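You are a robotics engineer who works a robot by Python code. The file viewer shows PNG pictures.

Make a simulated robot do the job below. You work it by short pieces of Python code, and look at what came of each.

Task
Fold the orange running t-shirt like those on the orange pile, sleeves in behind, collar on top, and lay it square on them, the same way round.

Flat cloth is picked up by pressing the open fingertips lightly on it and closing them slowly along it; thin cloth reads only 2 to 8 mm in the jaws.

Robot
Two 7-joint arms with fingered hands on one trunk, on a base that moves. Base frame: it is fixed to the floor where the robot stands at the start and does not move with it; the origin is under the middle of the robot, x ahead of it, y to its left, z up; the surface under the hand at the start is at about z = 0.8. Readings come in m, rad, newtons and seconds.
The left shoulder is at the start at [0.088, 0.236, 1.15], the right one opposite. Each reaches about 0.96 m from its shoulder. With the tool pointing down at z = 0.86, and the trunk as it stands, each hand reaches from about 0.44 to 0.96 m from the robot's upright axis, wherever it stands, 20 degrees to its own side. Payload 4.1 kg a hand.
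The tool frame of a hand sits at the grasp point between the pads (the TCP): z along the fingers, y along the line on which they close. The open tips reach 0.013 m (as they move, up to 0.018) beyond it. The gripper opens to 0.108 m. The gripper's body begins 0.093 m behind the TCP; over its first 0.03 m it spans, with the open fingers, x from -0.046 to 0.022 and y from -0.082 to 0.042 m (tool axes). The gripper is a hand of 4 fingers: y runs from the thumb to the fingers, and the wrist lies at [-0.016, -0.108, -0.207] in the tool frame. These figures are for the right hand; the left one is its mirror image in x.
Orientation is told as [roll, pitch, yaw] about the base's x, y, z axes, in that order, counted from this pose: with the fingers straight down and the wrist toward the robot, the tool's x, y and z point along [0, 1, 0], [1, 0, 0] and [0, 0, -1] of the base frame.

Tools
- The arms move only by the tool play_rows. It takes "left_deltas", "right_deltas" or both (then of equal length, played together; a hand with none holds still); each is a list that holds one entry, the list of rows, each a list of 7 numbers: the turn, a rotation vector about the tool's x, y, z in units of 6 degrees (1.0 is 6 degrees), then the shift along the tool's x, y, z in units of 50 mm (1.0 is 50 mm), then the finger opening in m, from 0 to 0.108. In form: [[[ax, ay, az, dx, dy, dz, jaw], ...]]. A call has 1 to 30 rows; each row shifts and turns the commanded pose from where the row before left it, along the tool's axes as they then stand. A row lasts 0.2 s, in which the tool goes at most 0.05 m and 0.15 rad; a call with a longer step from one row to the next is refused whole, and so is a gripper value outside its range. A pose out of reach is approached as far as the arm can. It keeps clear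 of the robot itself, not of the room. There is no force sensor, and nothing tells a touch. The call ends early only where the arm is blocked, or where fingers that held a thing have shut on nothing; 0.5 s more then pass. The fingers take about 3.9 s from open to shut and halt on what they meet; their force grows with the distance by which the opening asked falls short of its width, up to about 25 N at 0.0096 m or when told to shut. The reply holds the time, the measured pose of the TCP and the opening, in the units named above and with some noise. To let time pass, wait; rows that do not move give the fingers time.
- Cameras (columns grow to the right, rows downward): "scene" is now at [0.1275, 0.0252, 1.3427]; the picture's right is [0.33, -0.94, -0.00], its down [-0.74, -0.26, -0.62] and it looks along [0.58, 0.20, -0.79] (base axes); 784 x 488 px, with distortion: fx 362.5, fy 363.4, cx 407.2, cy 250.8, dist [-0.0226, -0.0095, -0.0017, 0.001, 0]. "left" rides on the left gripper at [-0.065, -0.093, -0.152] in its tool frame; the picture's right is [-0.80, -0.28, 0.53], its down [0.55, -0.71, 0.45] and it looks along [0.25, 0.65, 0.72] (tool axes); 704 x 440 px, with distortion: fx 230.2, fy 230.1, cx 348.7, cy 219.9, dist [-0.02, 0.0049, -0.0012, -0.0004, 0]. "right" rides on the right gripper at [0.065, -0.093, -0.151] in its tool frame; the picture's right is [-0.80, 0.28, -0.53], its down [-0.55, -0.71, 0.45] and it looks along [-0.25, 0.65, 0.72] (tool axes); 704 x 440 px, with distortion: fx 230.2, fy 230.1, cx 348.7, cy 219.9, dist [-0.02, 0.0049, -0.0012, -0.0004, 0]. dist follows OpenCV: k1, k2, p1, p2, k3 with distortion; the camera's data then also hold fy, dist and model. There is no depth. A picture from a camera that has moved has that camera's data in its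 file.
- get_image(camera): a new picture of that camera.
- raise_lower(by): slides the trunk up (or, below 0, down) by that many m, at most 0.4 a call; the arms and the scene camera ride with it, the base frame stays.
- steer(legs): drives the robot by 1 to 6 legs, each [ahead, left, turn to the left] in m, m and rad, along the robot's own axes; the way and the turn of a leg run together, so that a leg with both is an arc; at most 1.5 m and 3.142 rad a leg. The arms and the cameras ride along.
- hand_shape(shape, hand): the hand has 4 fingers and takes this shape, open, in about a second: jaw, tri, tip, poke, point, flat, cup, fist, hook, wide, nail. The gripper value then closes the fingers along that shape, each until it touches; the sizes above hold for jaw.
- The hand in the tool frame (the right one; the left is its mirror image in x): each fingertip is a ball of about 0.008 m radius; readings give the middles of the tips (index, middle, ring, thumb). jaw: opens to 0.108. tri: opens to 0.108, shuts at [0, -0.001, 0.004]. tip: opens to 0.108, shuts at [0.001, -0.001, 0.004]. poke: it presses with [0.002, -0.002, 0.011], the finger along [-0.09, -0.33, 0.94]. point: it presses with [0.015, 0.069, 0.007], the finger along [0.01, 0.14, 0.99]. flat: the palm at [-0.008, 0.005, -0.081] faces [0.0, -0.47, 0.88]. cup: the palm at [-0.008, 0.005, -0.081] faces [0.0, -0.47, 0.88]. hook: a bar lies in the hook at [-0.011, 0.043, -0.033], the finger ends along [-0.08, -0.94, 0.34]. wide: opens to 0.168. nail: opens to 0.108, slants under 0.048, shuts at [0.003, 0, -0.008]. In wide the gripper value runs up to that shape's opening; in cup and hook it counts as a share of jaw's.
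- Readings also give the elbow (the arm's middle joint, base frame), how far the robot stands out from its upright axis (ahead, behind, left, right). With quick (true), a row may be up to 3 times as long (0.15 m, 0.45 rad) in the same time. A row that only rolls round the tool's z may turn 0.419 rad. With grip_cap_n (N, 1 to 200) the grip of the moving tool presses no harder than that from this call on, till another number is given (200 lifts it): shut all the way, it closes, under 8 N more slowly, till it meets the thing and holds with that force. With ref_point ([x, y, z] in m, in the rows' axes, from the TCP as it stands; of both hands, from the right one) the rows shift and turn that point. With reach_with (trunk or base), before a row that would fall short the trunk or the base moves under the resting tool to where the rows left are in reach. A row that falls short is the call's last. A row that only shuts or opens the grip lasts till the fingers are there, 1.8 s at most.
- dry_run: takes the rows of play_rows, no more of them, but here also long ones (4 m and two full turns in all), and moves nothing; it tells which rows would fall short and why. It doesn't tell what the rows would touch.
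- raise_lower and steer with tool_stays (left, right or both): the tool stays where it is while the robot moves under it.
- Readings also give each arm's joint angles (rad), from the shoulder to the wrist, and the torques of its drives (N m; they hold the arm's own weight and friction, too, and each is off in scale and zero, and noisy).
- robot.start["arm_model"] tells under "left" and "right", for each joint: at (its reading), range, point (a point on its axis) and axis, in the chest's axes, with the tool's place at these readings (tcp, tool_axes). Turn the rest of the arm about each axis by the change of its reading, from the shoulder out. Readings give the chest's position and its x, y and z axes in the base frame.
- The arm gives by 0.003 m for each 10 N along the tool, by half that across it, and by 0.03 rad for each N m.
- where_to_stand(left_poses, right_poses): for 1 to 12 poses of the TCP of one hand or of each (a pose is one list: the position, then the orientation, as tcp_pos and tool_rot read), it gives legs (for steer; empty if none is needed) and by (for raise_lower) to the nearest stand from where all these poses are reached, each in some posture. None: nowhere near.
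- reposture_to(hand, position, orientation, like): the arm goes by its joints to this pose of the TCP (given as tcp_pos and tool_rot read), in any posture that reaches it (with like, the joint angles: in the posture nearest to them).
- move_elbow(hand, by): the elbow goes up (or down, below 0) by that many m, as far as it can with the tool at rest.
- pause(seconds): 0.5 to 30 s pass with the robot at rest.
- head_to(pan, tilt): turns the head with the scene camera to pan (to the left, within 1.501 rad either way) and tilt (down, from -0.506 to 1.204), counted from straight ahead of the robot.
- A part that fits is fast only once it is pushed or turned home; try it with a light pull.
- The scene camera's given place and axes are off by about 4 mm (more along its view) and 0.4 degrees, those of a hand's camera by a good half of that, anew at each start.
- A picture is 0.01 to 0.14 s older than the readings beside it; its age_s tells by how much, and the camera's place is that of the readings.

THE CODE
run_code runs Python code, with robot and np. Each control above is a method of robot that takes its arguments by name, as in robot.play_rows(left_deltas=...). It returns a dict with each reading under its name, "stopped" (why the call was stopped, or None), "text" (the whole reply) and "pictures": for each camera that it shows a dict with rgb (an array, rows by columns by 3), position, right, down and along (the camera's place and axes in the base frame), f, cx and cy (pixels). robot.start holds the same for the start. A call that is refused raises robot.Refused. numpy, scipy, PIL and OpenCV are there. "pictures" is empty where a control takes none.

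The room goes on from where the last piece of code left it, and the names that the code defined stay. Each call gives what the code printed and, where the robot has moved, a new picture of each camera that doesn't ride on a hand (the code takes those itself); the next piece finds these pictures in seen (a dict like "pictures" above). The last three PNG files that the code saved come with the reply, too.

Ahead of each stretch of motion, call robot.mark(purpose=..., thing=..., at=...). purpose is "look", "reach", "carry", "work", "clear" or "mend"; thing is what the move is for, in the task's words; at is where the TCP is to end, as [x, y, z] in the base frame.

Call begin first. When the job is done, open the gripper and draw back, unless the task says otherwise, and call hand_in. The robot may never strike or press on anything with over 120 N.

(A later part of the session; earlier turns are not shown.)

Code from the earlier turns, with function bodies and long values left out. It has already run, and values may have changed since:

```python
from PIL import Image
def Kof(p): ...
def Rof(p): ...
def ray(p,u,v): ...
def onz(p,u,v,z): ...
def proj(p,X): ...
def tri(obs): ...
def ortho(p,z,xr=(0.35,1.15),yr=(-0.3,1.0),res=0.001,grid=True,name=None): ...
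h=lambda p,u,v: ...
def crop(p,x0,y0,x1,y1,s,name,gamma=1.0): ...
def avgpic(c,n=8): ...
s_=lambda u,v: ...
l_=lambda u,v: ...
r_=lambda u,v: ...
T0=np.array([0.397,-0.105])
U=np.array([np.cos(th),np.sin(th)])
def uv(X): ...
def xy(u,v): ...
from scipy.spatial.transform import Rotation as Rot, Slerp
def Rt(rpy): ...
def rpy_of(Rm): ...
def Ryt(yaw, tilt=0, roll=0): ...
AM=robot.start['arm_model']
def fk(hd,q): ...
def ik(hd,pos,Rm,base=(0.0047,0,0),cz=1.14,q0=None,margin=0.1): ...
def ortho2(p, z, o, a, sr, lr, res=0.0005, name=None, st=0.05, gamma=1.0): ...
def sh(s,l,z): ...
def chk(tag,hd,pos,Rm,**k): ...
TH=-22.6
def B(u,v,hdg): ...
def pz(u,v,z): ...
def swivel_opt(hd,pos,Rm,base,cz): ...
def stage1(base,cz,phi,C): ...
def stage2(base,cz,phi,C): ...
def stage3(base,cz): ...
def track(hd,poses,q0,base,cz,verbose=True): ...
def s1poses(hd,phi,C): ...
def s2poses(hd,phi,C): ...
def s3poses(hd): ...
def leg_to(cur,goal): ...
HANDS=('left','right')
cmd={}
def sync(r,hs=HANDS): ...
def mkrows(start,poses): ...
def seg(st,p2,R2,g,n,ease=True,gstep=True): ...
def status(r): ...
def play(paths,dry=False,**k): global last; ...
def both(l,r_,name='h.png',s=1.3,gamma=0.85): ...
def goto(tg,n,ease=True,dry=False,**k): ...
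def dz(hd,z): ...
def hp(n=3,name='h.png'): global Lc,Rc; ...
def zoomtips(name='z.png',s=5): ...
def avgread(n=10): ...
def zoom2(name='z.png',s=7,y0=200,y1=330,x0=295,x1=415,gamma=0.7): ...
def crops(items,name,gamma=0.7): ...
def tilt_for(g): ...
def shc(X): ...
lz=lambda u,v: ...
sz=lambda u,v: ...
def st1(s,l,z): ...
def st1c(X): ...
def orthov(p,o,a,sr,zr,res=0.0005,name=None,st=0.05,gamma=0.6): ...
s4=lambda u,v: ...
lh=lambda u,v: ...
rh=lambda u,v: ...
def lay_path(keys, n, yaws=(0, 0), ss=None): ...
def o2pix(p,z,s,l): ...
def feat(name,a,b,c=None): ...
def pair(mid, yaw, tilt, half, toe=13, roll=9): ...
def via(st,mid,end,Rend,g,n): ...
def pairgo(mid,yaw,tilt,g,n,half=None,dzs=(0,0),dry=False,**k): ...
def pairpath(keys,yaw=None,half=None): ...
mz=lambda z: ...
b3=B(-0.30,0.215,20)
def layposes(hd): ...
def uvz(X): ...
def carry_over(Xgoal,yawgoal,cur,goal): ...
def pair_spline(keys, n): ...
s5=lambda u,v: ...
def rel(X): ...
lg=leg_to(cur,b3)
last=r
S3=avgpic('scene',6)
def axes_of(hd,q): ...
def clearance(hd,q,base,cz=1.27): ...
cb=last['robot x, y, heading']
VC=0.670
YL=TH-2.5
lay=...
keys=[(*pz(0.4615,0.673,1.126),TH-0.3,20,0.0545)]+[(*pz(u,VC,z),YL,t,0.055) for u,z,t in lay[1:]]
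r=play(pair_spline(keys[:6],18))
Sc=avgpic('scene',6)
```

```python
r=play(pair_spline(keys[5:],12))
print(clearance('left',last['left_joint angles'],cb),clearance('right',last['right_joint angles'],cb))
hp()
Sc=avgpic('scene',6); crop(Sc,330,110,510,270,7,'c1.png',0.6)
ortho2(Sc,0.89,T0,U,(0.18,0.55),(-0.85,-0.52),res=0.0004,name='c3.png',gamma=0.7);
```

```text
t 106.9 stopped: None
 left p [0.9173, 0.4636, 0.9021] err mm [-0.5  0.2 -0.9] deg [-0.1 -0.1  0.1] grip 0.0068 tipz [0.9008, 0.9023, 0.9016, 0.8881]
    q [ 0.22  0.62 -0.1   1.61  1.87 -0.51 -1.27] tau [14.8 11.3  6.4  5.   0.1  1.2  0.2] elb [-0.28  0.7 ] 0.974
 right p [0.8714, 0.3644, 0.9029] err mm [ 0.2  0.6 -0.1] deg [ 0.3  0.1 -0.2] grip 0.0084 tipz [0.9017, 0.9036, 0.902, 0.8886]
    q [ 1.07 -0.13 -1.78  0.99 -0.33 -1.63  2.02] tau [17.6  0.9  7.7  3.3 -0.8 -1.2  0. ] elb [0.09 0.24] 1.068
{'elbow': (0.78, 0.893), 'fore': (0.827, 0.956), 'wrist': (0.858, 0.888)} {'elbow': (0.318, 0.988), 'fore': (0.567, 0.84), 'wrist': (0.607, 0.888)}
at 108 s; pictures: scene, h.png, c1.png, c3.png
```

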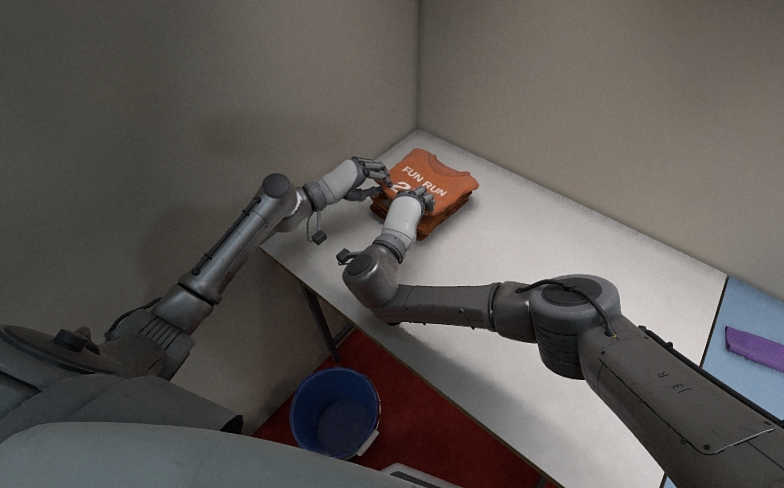

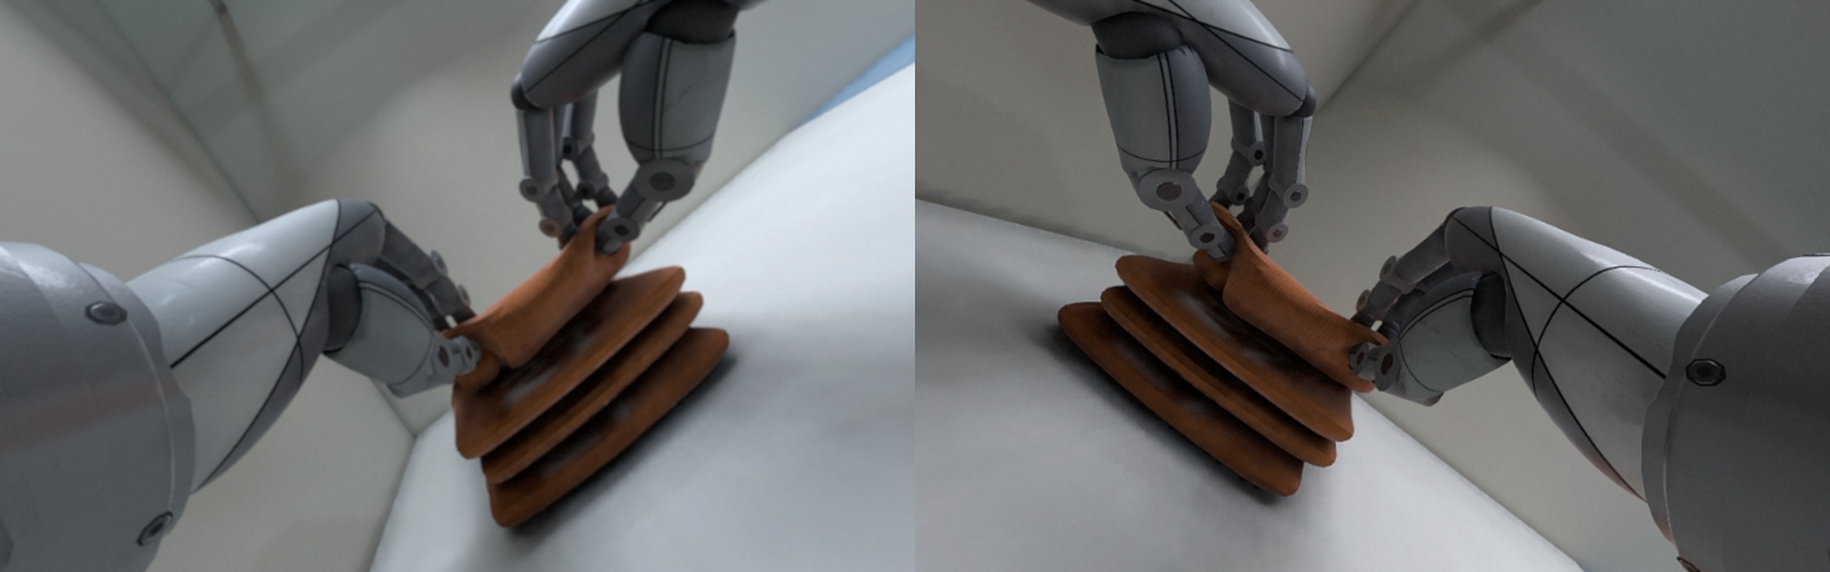

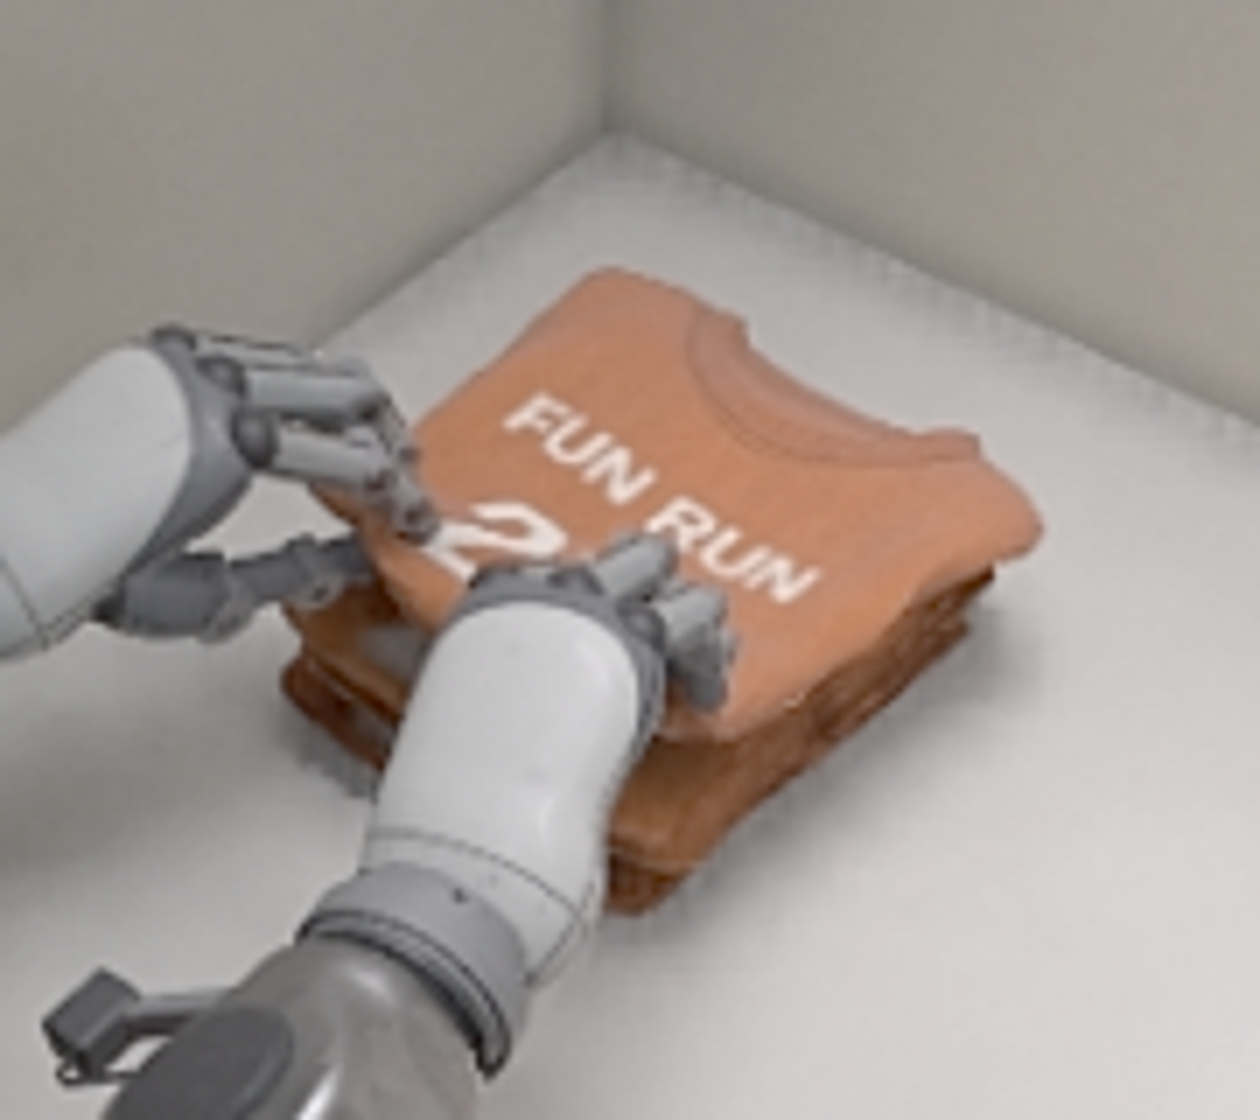

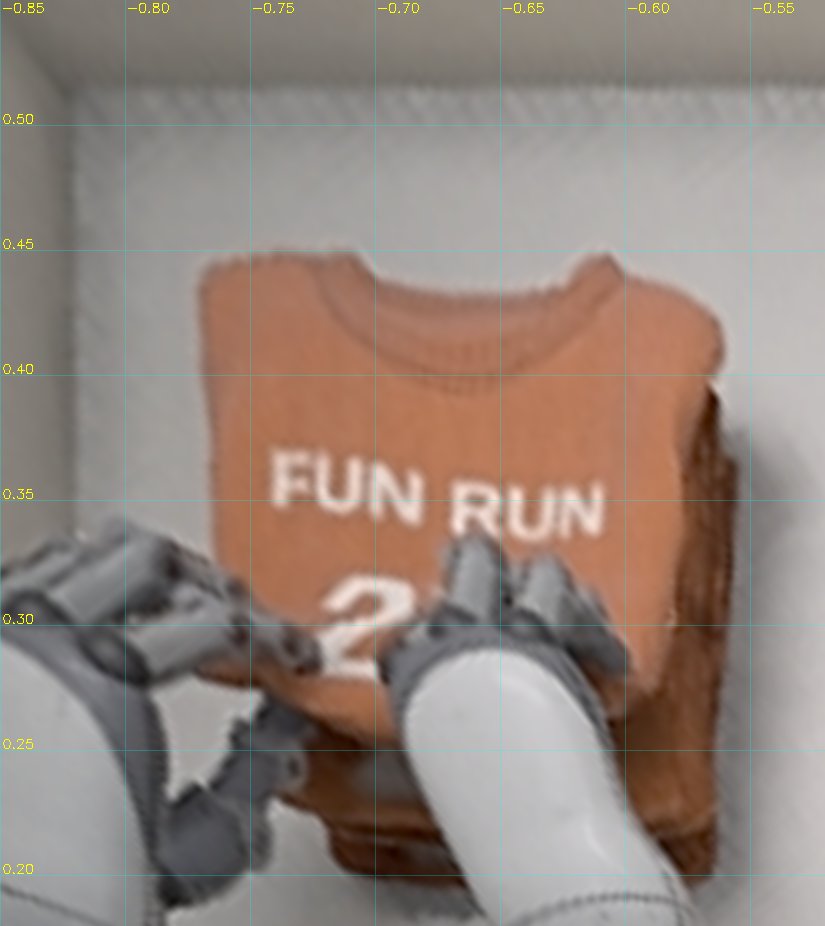

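```python
r=play(pair_spline([keys[-1],(*pz(0.252,0.671,0.899),TH+0.5,56,0.056)],5))
hp()
Sc=avgpic('scene',6); crop(Sc,330,110,510,270,7,'c1.png',0.6)
ortho2(Sc,0.89,T0,U,(0.18,0.55),(-0.85,-0.52),res=0.0004,name='c3.png',gamma=0.7);
```

```text
t 111.7 stopped: None
 left p [0.9075, 0.4692, 0.8974] err mm [-1.1 -0.3 -1.6] deg [ 0.2  0.1 -0. ] grip 0.0068 tipz [0.8969, 0.898, 0.8973, 0.8833]
    q [ 0.17  0.59 -0.08  1.64  1.86 -0.47 -1.31] tau [13.6 11.9  6.9  5.  -0.1  1.4  0.2] elb [-0.3   0.69] 0.963
 right p [0.8655, 0.366, 0.8983] err mm [-0.9  0.3 -0.7] deg [ 0.  -0.   0.1] grip 0.008 tipz [0.8974, 0.8996, 0.898, 0.884]
    q [ 1.06 -0.11 -1.82  1.01 -0.38 -1.61  2.04] tau [17.   1.4  7.8  3.  -0.7 -1.4 -0. ] elb [0.09 0.24] 1.065
at 112 s; pictures: scene, h.png, c1.png, c3.png
```

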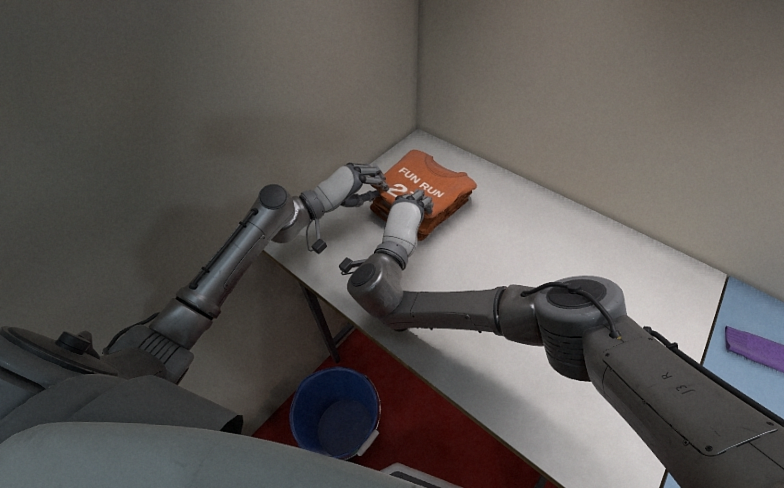

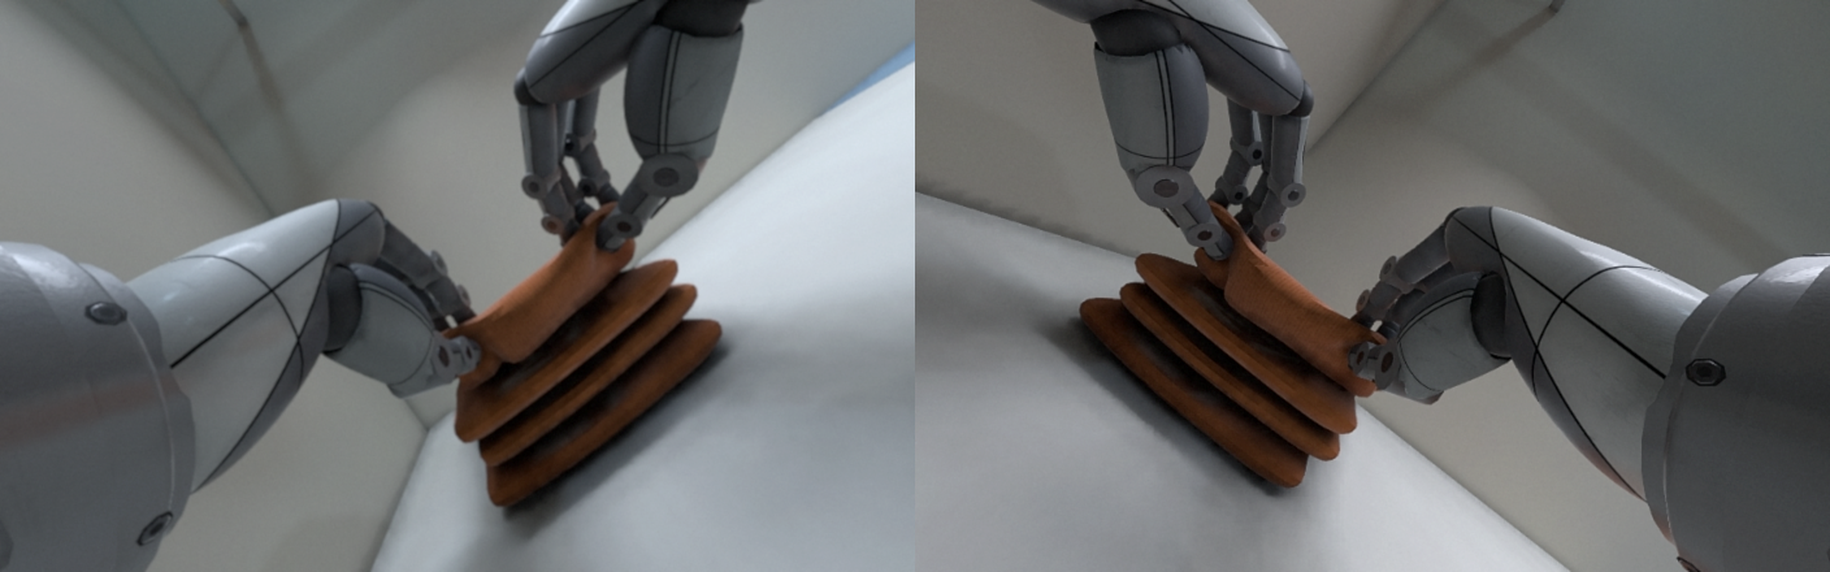

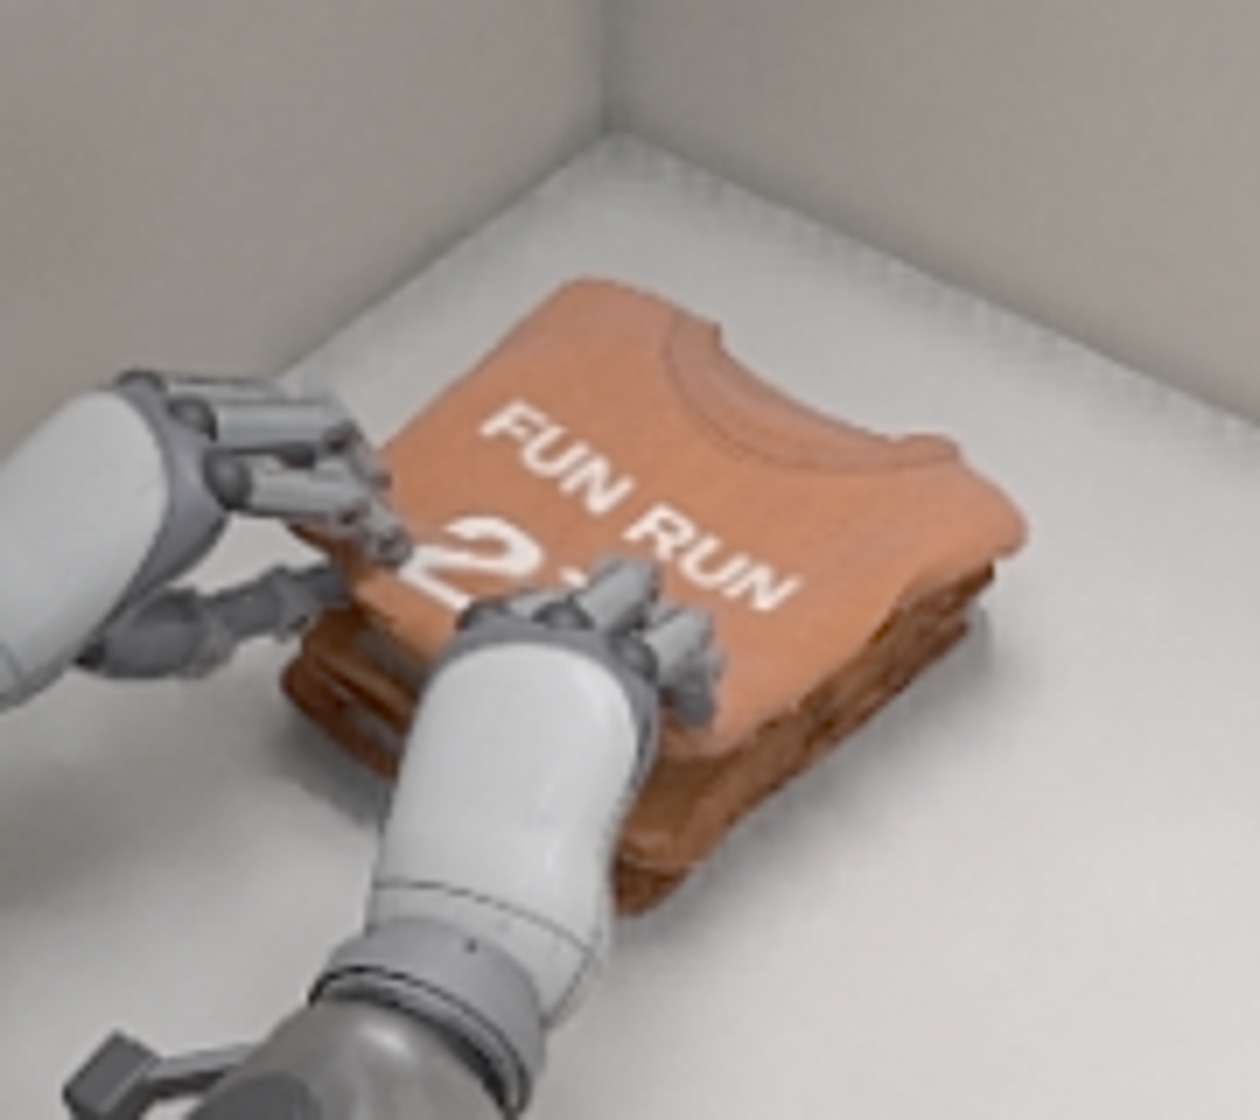

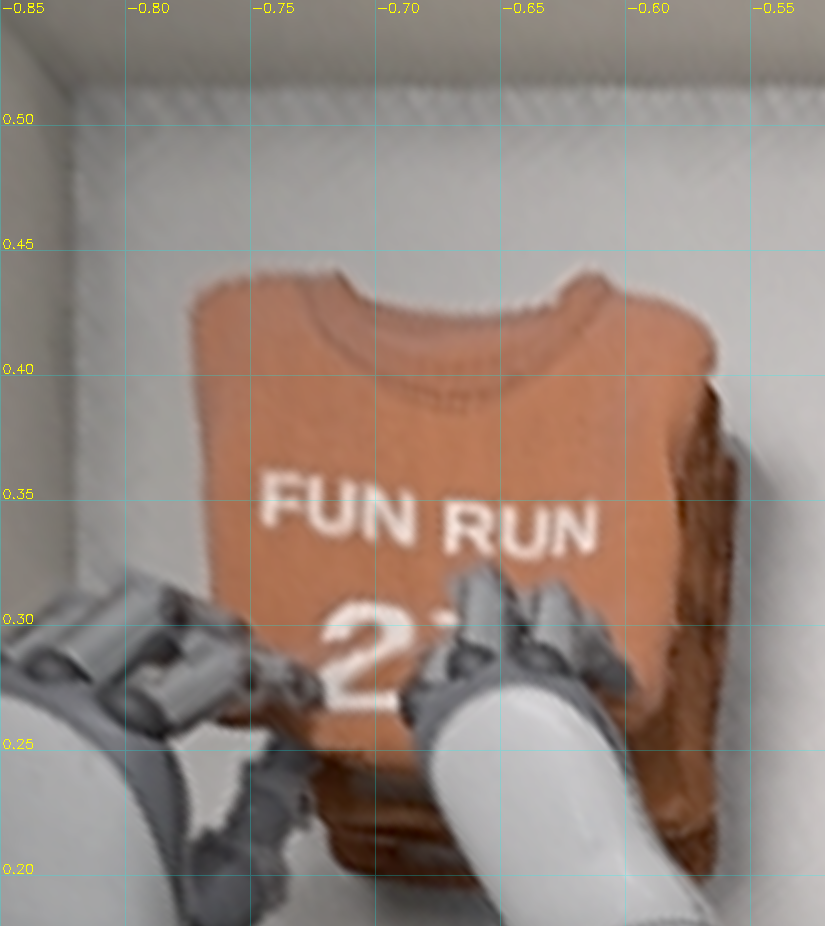

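```python
robot.mark(purpose='clear',thing='orange running t-shirt on the orange pile',at=pz(0.12,0.715,0.96).tolist())
pth={}
for hd in HANDS:
    p0,Rm,_=cmd[hd]; yt=Rm[:,1]; back=np.r_[-U,0]; ps=[]
    for i,(f,b) in enumerate(((0.05,0),(0.22,0),(0.40,0.001),(0.58,0.004),(0.76,0.009),(0.92,0.017),(1,0.028),(1,0.041),(1,0.055),(1,0.070))):
        ps.append([p0+0.016*f*yt+b*back,Rm,0.040])
    if hd=='left':
        end=pz(0.12,0.715,0.965); Re=pair(end,TH+3,50,0)['left'][1]; mid=ps[-1][0]+0.04*back
    else:
        end=pz(0.13,0.43,0.99); Re=Ryt(TH+30,30,5); mid=ps[-1][0]+0.06*back+np.array([0,0,0.02])
    sl=Slerp([0,1],Rot.from_matrix([Rm,Re])); p1=ps[-1][0]; n=12
    for i in range(1,n+1):
        t=i/n; e=t+0.9*t*t*(1-t)
        ps.append([(1-e)**2*p1+2*e*(1-e)*mid+e*e*end,sl(3*t*t-2*t**3).as_matrix(),0.108])
    pth[hd]=ps
    q=np.array(last[hd+'_joint angles'])
    for k in (9,13,17,21):
        q,ep,er,pp=ik(hd,ps[k][0],ps[k][1],base=cb,cz=1.27,q0=q); print(hd,k,'e%.3f'%ep,q.round(2),clearance(hd,q,cb))
d=play(pth,dry=True)
```

```text
left 9 e0.000 [ 0.03  0.65 -0.03  1.79  1.88 -0.46 -1.27] {'elbow': (0.772, 0.887), 'fore': (0.821, 0.954), 'wrist': (0.853, 0.886)}
left 13 e0.000 [-0.04  0.73 -0.04  1.9   1.84 -0.39 -1.16] {'elbow': (0.783, 0.903), 'fore': (0.811, 0.966), 'wrist': (0.849, 0.901)}
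left 17 e0.000 [-0.12  0.76 -0.04  2.05  1.52 -0.36 -0.8 ] {'elbow': (0.784, 0.912), 'fore': (0.785, 0.988), 'wrist': (0.841, 0.937)}
left 21 e0.000 [-0.15  0.74  0.01  2.13  1.34 -0.42 -0.61] {'elbow': (0.774, 0.907), 'fore': (0.772, 1.004), 'wrist': (0.835, 0.962)}
right 9 e0.000 [ 1.05 -0.17 -1.81  1.08 -0.38 -1.72  1.98] {'elbow': (0.326, 0.98), 'fore': (0.567, 0.838), 'wrist': (0.605, 0.886)}
right 13 e0.000 [ 1.05 -0.05 -1.76  1.43 -0.38 -1.8   1.89] {'elbow': (0.292, 0.983), 'fore': (0.526, 0.882), 'wrist': (0.559, 0.934)}
right 17 e0.000 [ 1.03  0.25 -1.69  1.98 -0.32 -1.81  1.81] {'elbow': (0.197, 0.995), 'fore': (0.413, 0.959), 'wrist': (0.442, 1.012)}
right 21 e0.000 [ 1.    0.46 -1.66  2.26 -0.27 -1.76  1.79] {'elbow': (0.121, 1.011), 'fore': (0.333, 1.002), 'wrist': (0.362, 1.053)}
every row is in reach
left fingertips at the last pose, as now bent (base frame): [[0.785, 0.492, 0.971], [0.797, 0.507, 0.972], [0.8, 0.527, 0.972], [0.779, 0.508, 0.959]]
right fingertips at the last pose, as now bent (base frame): [[0.692, 0.252, 0.993], [0.696, 0.232, 0.992], [0.693, 0.215, 0.991], [0.677, 0.242, 0.985]]
at 112 s; pictures: scene
```

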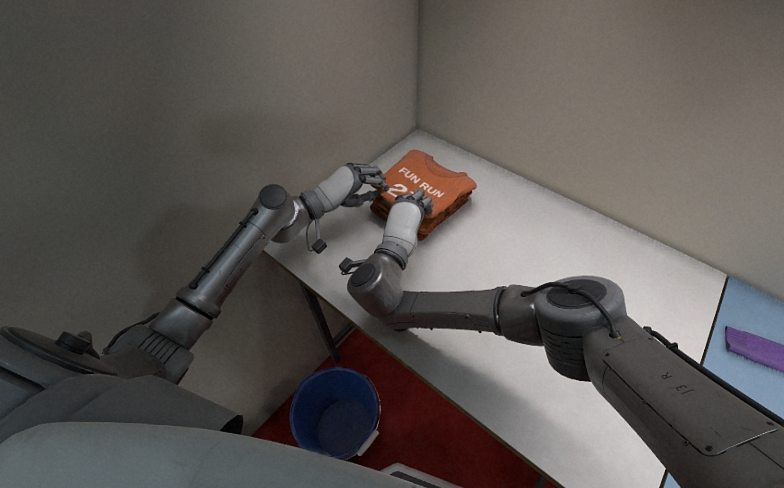

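```python
r=play(pth)
print(clearance('left',last['left_joint angles'],cb))
hp()
Sc=avgpic('scene',8); crop(Sc,345,120,505,260,8,'c1.png',0.65)
i1=ortho2(S3,0.868,T0,U,(0.18,0.52),(-0.82,-0.52),res=0.0004,gamma=0.7)
i2=ortho2(Sc,0.888,T0,U,(0.18,0.52),(-0.82,-0.52),res=0.0004,gamma=0.7)
Image.fromarray(np.hstack([i1,i2])).save('c3.png')
```

```text
t 118.1 stopped: None
 left p [0.7814, 0.5067, 0.9649] err mm [-1.2 -2.3 -0.1] deg [ 0.1 -0.1  0.3] grip 0.1048 tipz [1.0, 1.0002, 1.0048, 0.9106]
    q [-0.16  0.88 -0.14  2.15  1.18 -0.22 -0.41] tau [ 7.2 11.8  6.7  5.1 -0.7  1.4  0.4] elb [-0.44  0.73] 1.025
 right p [0.6809, 0.2402, 0.9902] err mm [-1.4 -1.8  0.2] deg [-0.2 -0.  -0.1] grip 0.1056 tipz [1.0081, 1.0091, 1.0114, 0.9492]
    q [ 0.93  0.46 -1.62  2.28 -0.33 -1.78  1.71] tau [14.8  4.4  8.2  7.3 -1.7 -0.1  0.1] elb [0.18 0.04] 1.068
{'elbow': (0.807, 0.944), 'fore': (0.758, 0.994), 'wrist': (0.826, 0.964)}
at 118 s; pictures: scene, h.png, c1.png, c3.png
```

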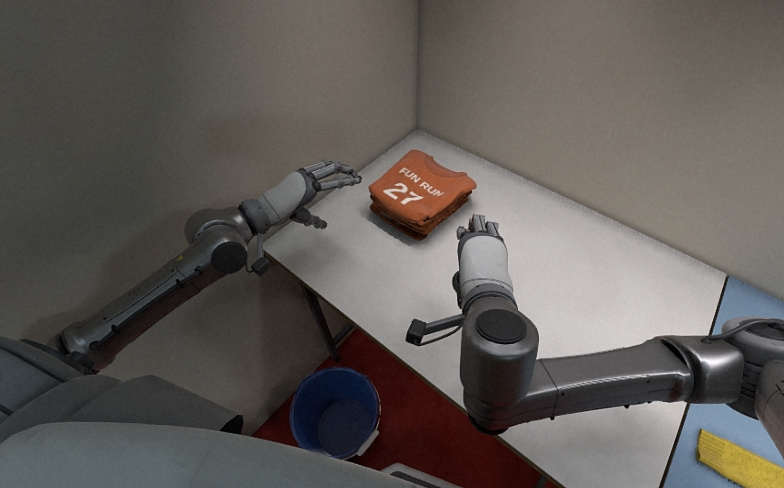

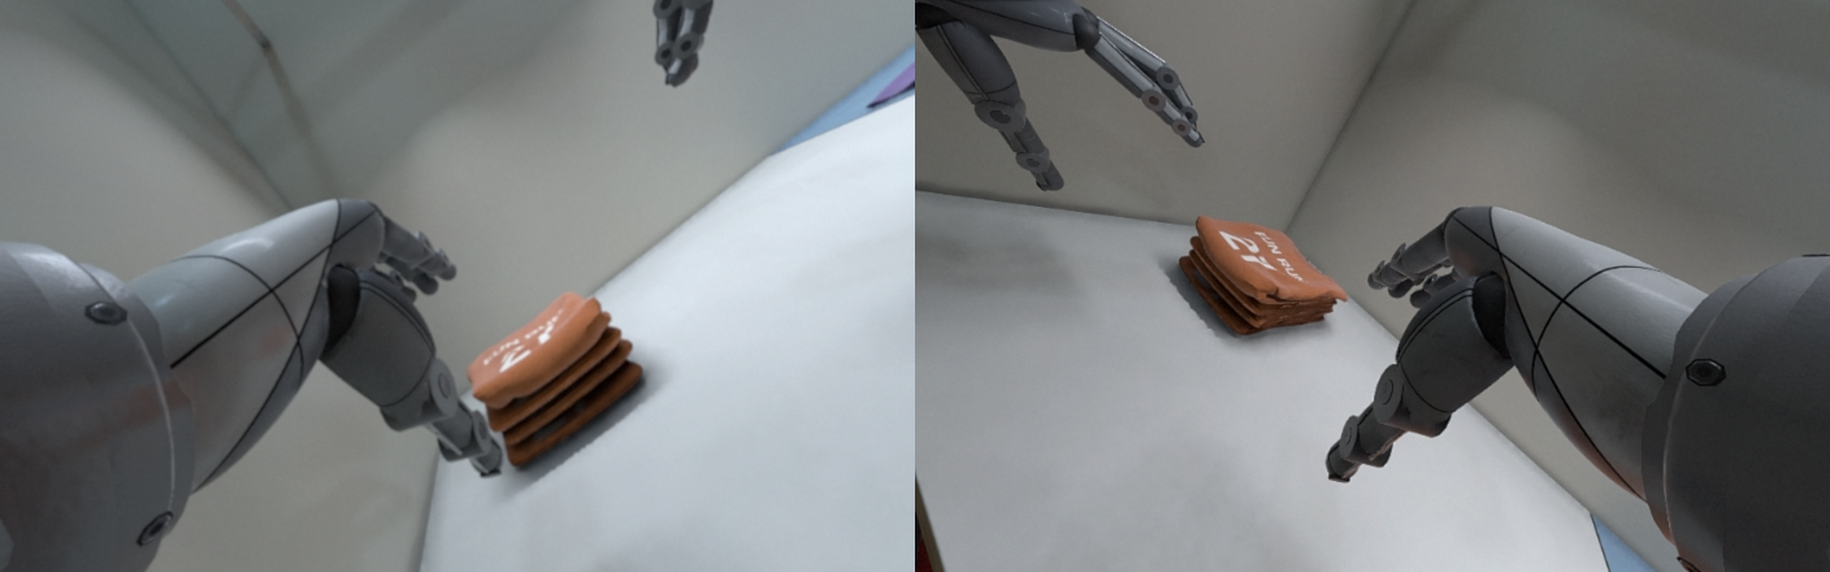

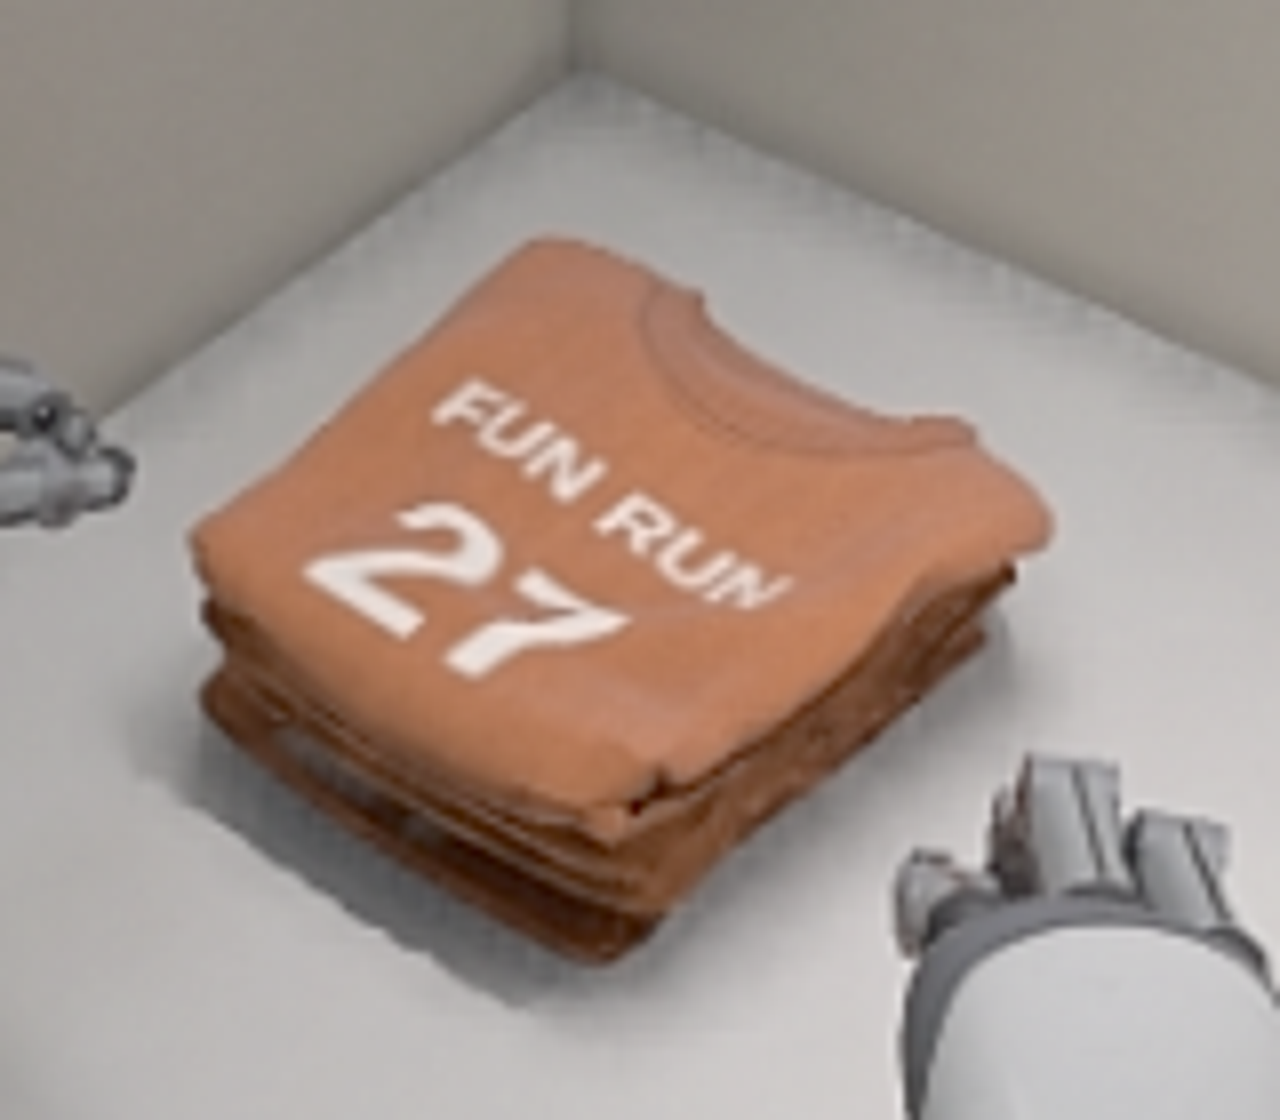

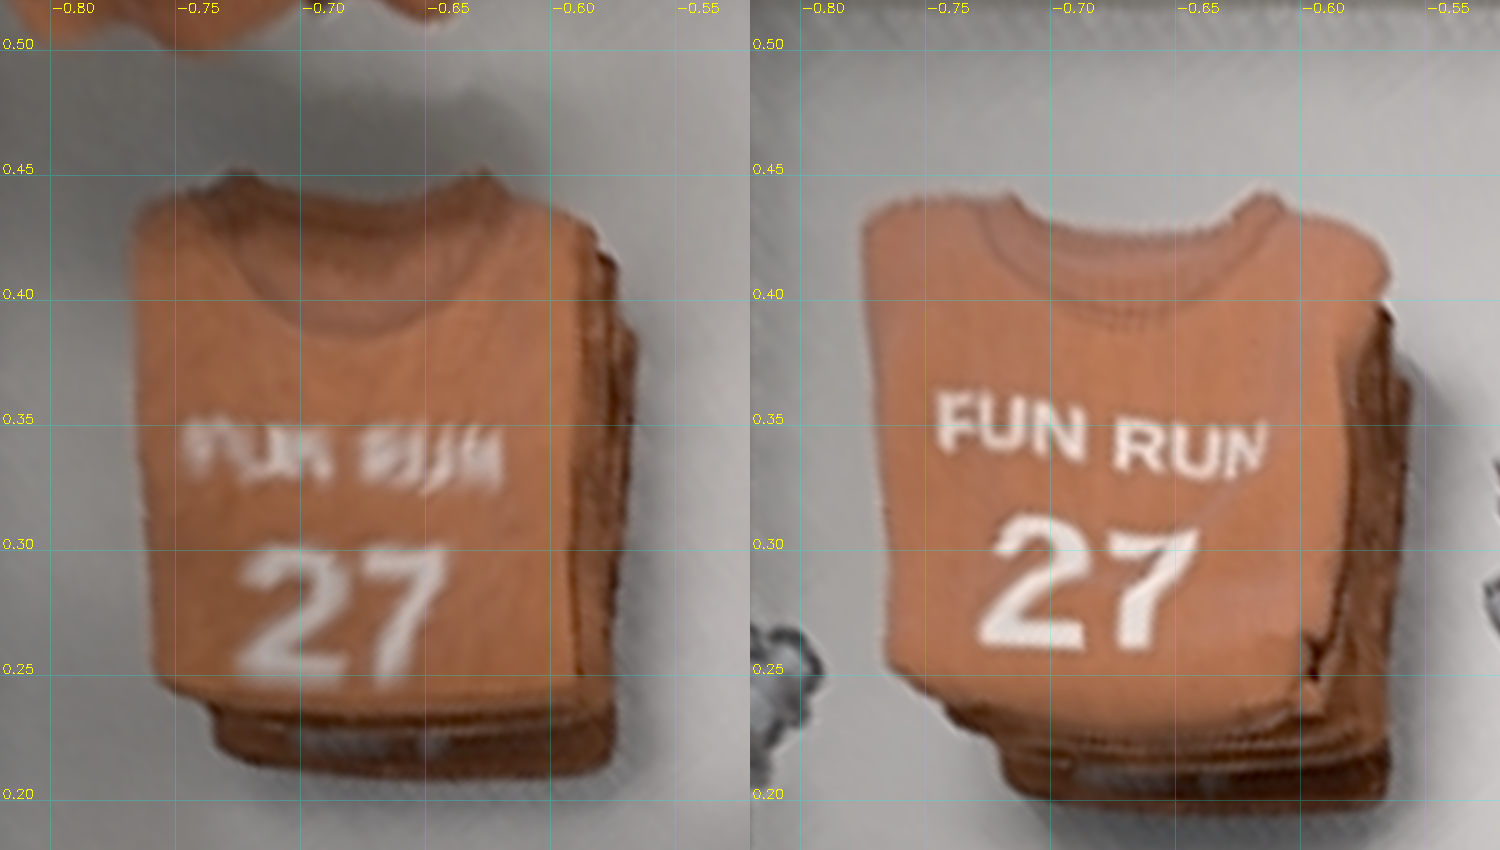

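```python
Lc=avgpic('left',8);Rc=avgpic('right',8)
crops([(Rc,190,150,350,270,9)],'c1.png',0.65)
crops([(Lc,345,210,510,375,7)],'c2.png',0.65)
ims=[ortho2(p,0.895,T0,U,(0.18,0.52),(-0.82,-0.52),res=0.0005,gamma=0.7) for p in (Sc,Lc,Rc)]
Image.fromarray(np.hstack(ims)).save('c3.png')
```

```text
at 118 s; pictures: c1.png, c2.png, c3.png
```

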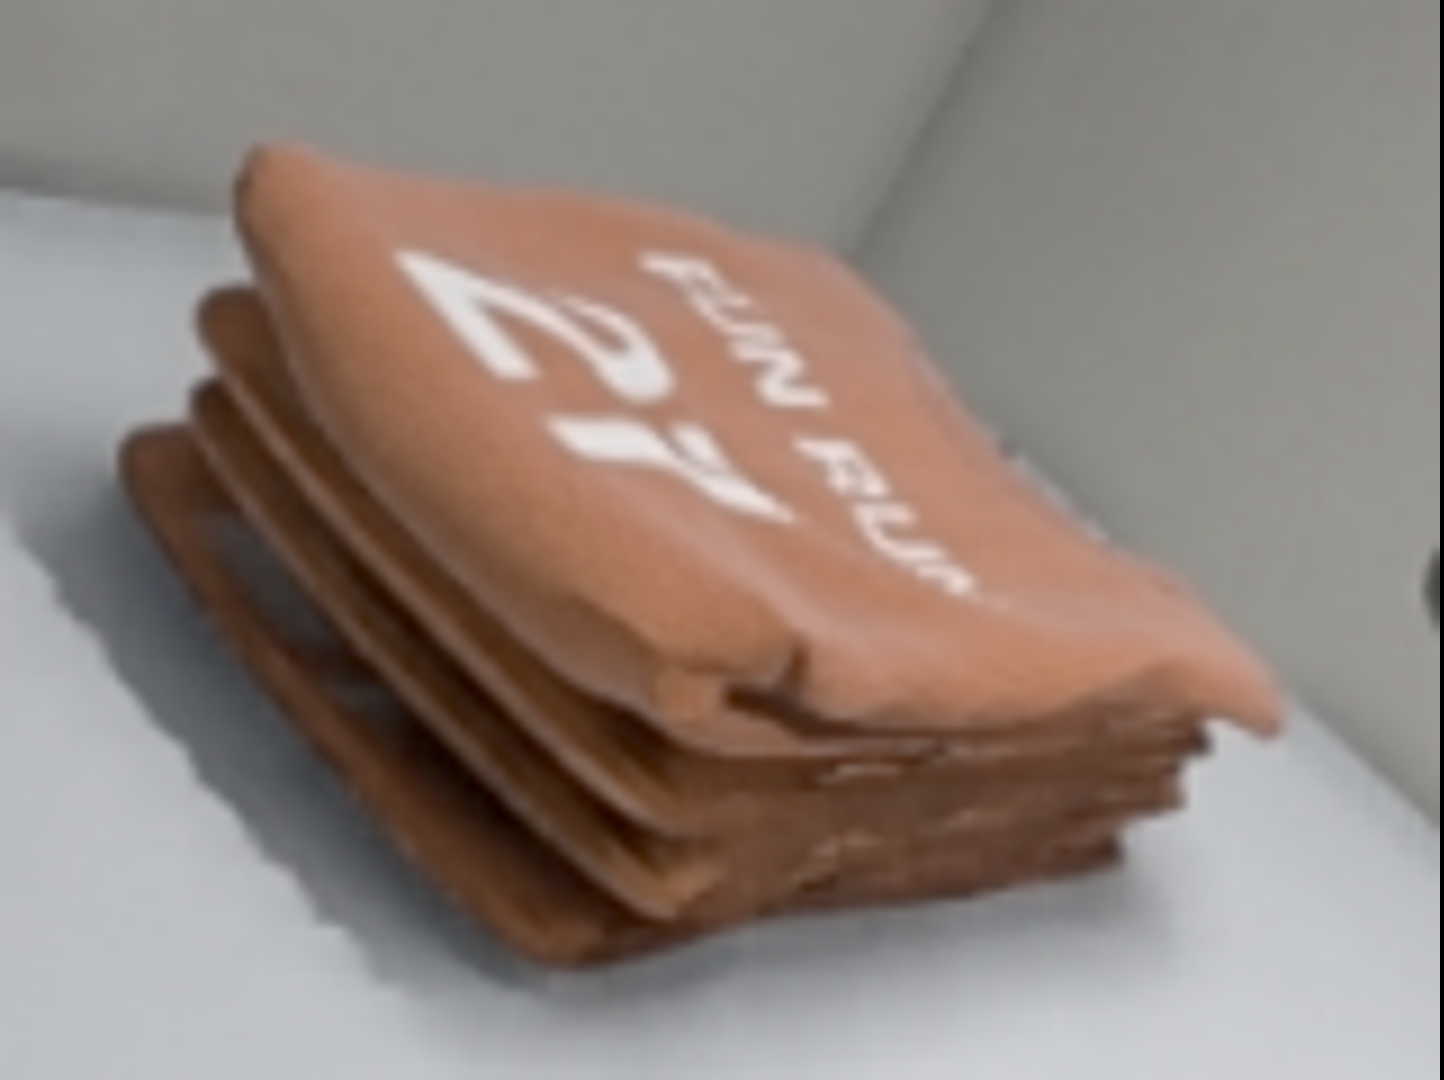

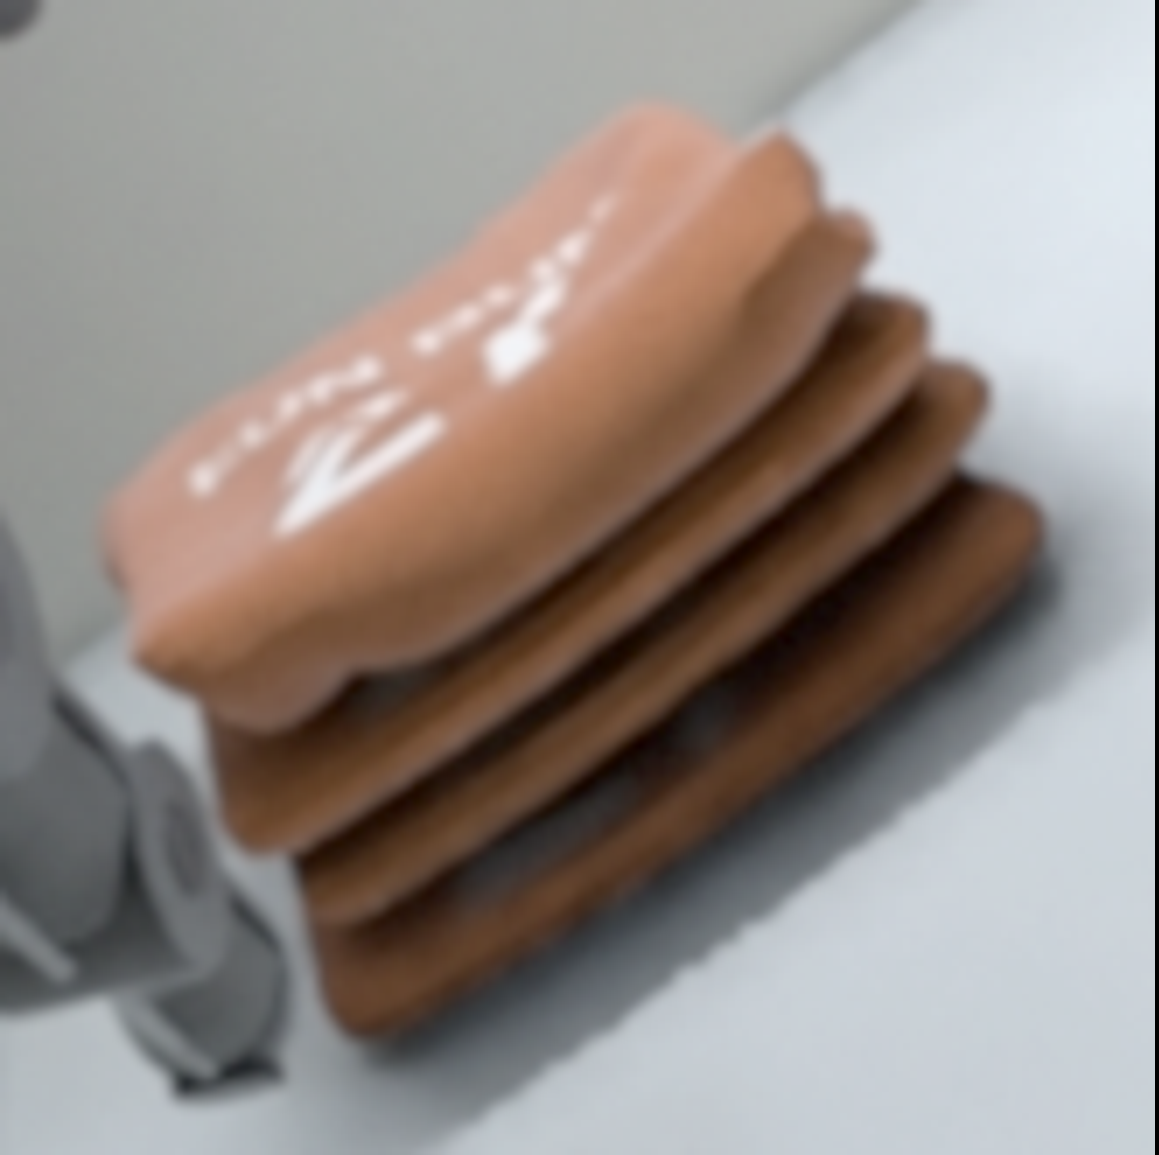

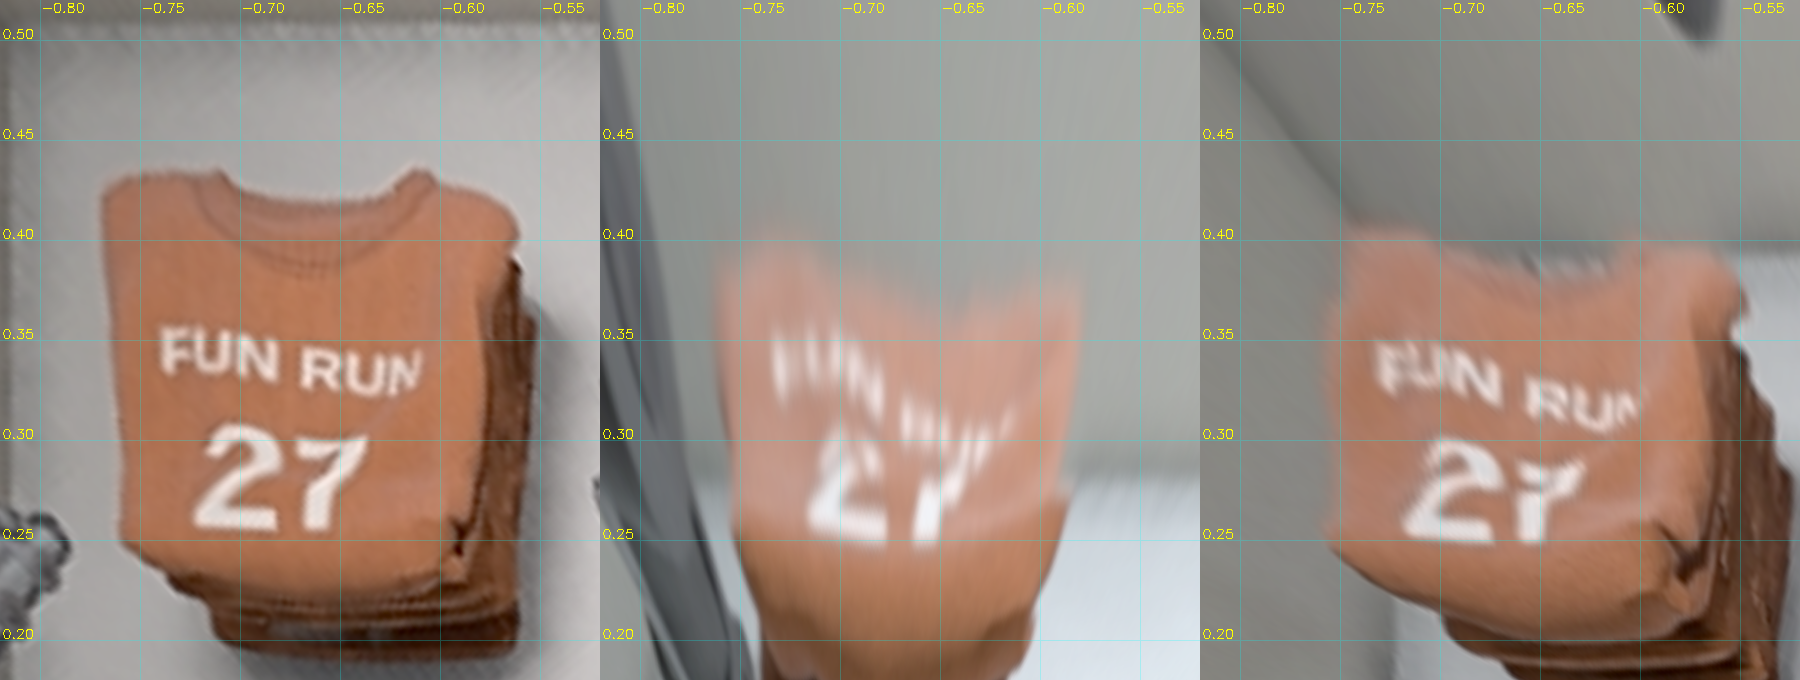

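```python
s8=lambda u,v:(Sc,345+u/8-.5,120+v/8-.5); r9=lambda u,v:(Rc,190+u/9-.5,150+v/9-.5); l7=lambda u,v:(Lc,345+u/7-.5,210+v/7-.5)
for k,o in {'2 bl':[s8(302,572),r9(396,252),l7(274,535)],'2 br':[s8(405,641),r9(497,380),l7(446,428)],'7 bl':[s8(442,662),r9(546,424),l7(497,386)],'7 tr':[s8(634,614),r9(797,521)],
 'F bl':[s8(430,415),r9(638,262),l7(195,495)],'R bl':[s8(592,527),r9(793,443),l7(418,352)],'front left':[s8(192,535),r9(250,155),l7(135,655)],'front right':[s8(615,835),r9(690,712),l7(872,240)],'right shoulder':[s8(1050,535),r9(1280,725)]}.items():
    X,e=tri(o); print(k,uvz(X),e)
# has the pile itself moved? compare its lower part before and after
A=S3['rgb'][195:245,365:478].astype(float).mean(2); Bm=Sc['rgb'][195:245,365:478].astype(float).mean(2)
crops([(S3,355,140,490,250,6),(Sc,355,140,490,250,6)],'c1.png',0.6)
```

```text
2 bl [0.254 0.718 0.897] [0.0026, 0.0021, 0.0014]
2 br [0.253 0.679 0.894] [0.003, 0.0022, 0.0015]
7 bl [0.255 0.665 0.893] [0.0028, 0.0022, 0.0012]
7 tr [0.318 0.648 0.879] [0.0009, 0.0009]
F bl [0.334 0.736 0.893] [0.0036, 0.0031, 0.0019]
R bl [0.33  0.67  0.888] [0.003, 0.0029, 0.0014]
front left [0.245 0.753 0.897] [0.0034, 0.0038, 0.0019]
front right [0.243 0.595 0.878] [0.0032, 0.0005, 0.0028]
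right shoulder [0.437 0.574 0.868] [0.0013, 0.0013]
at 118 s; pictures: c1.png
```

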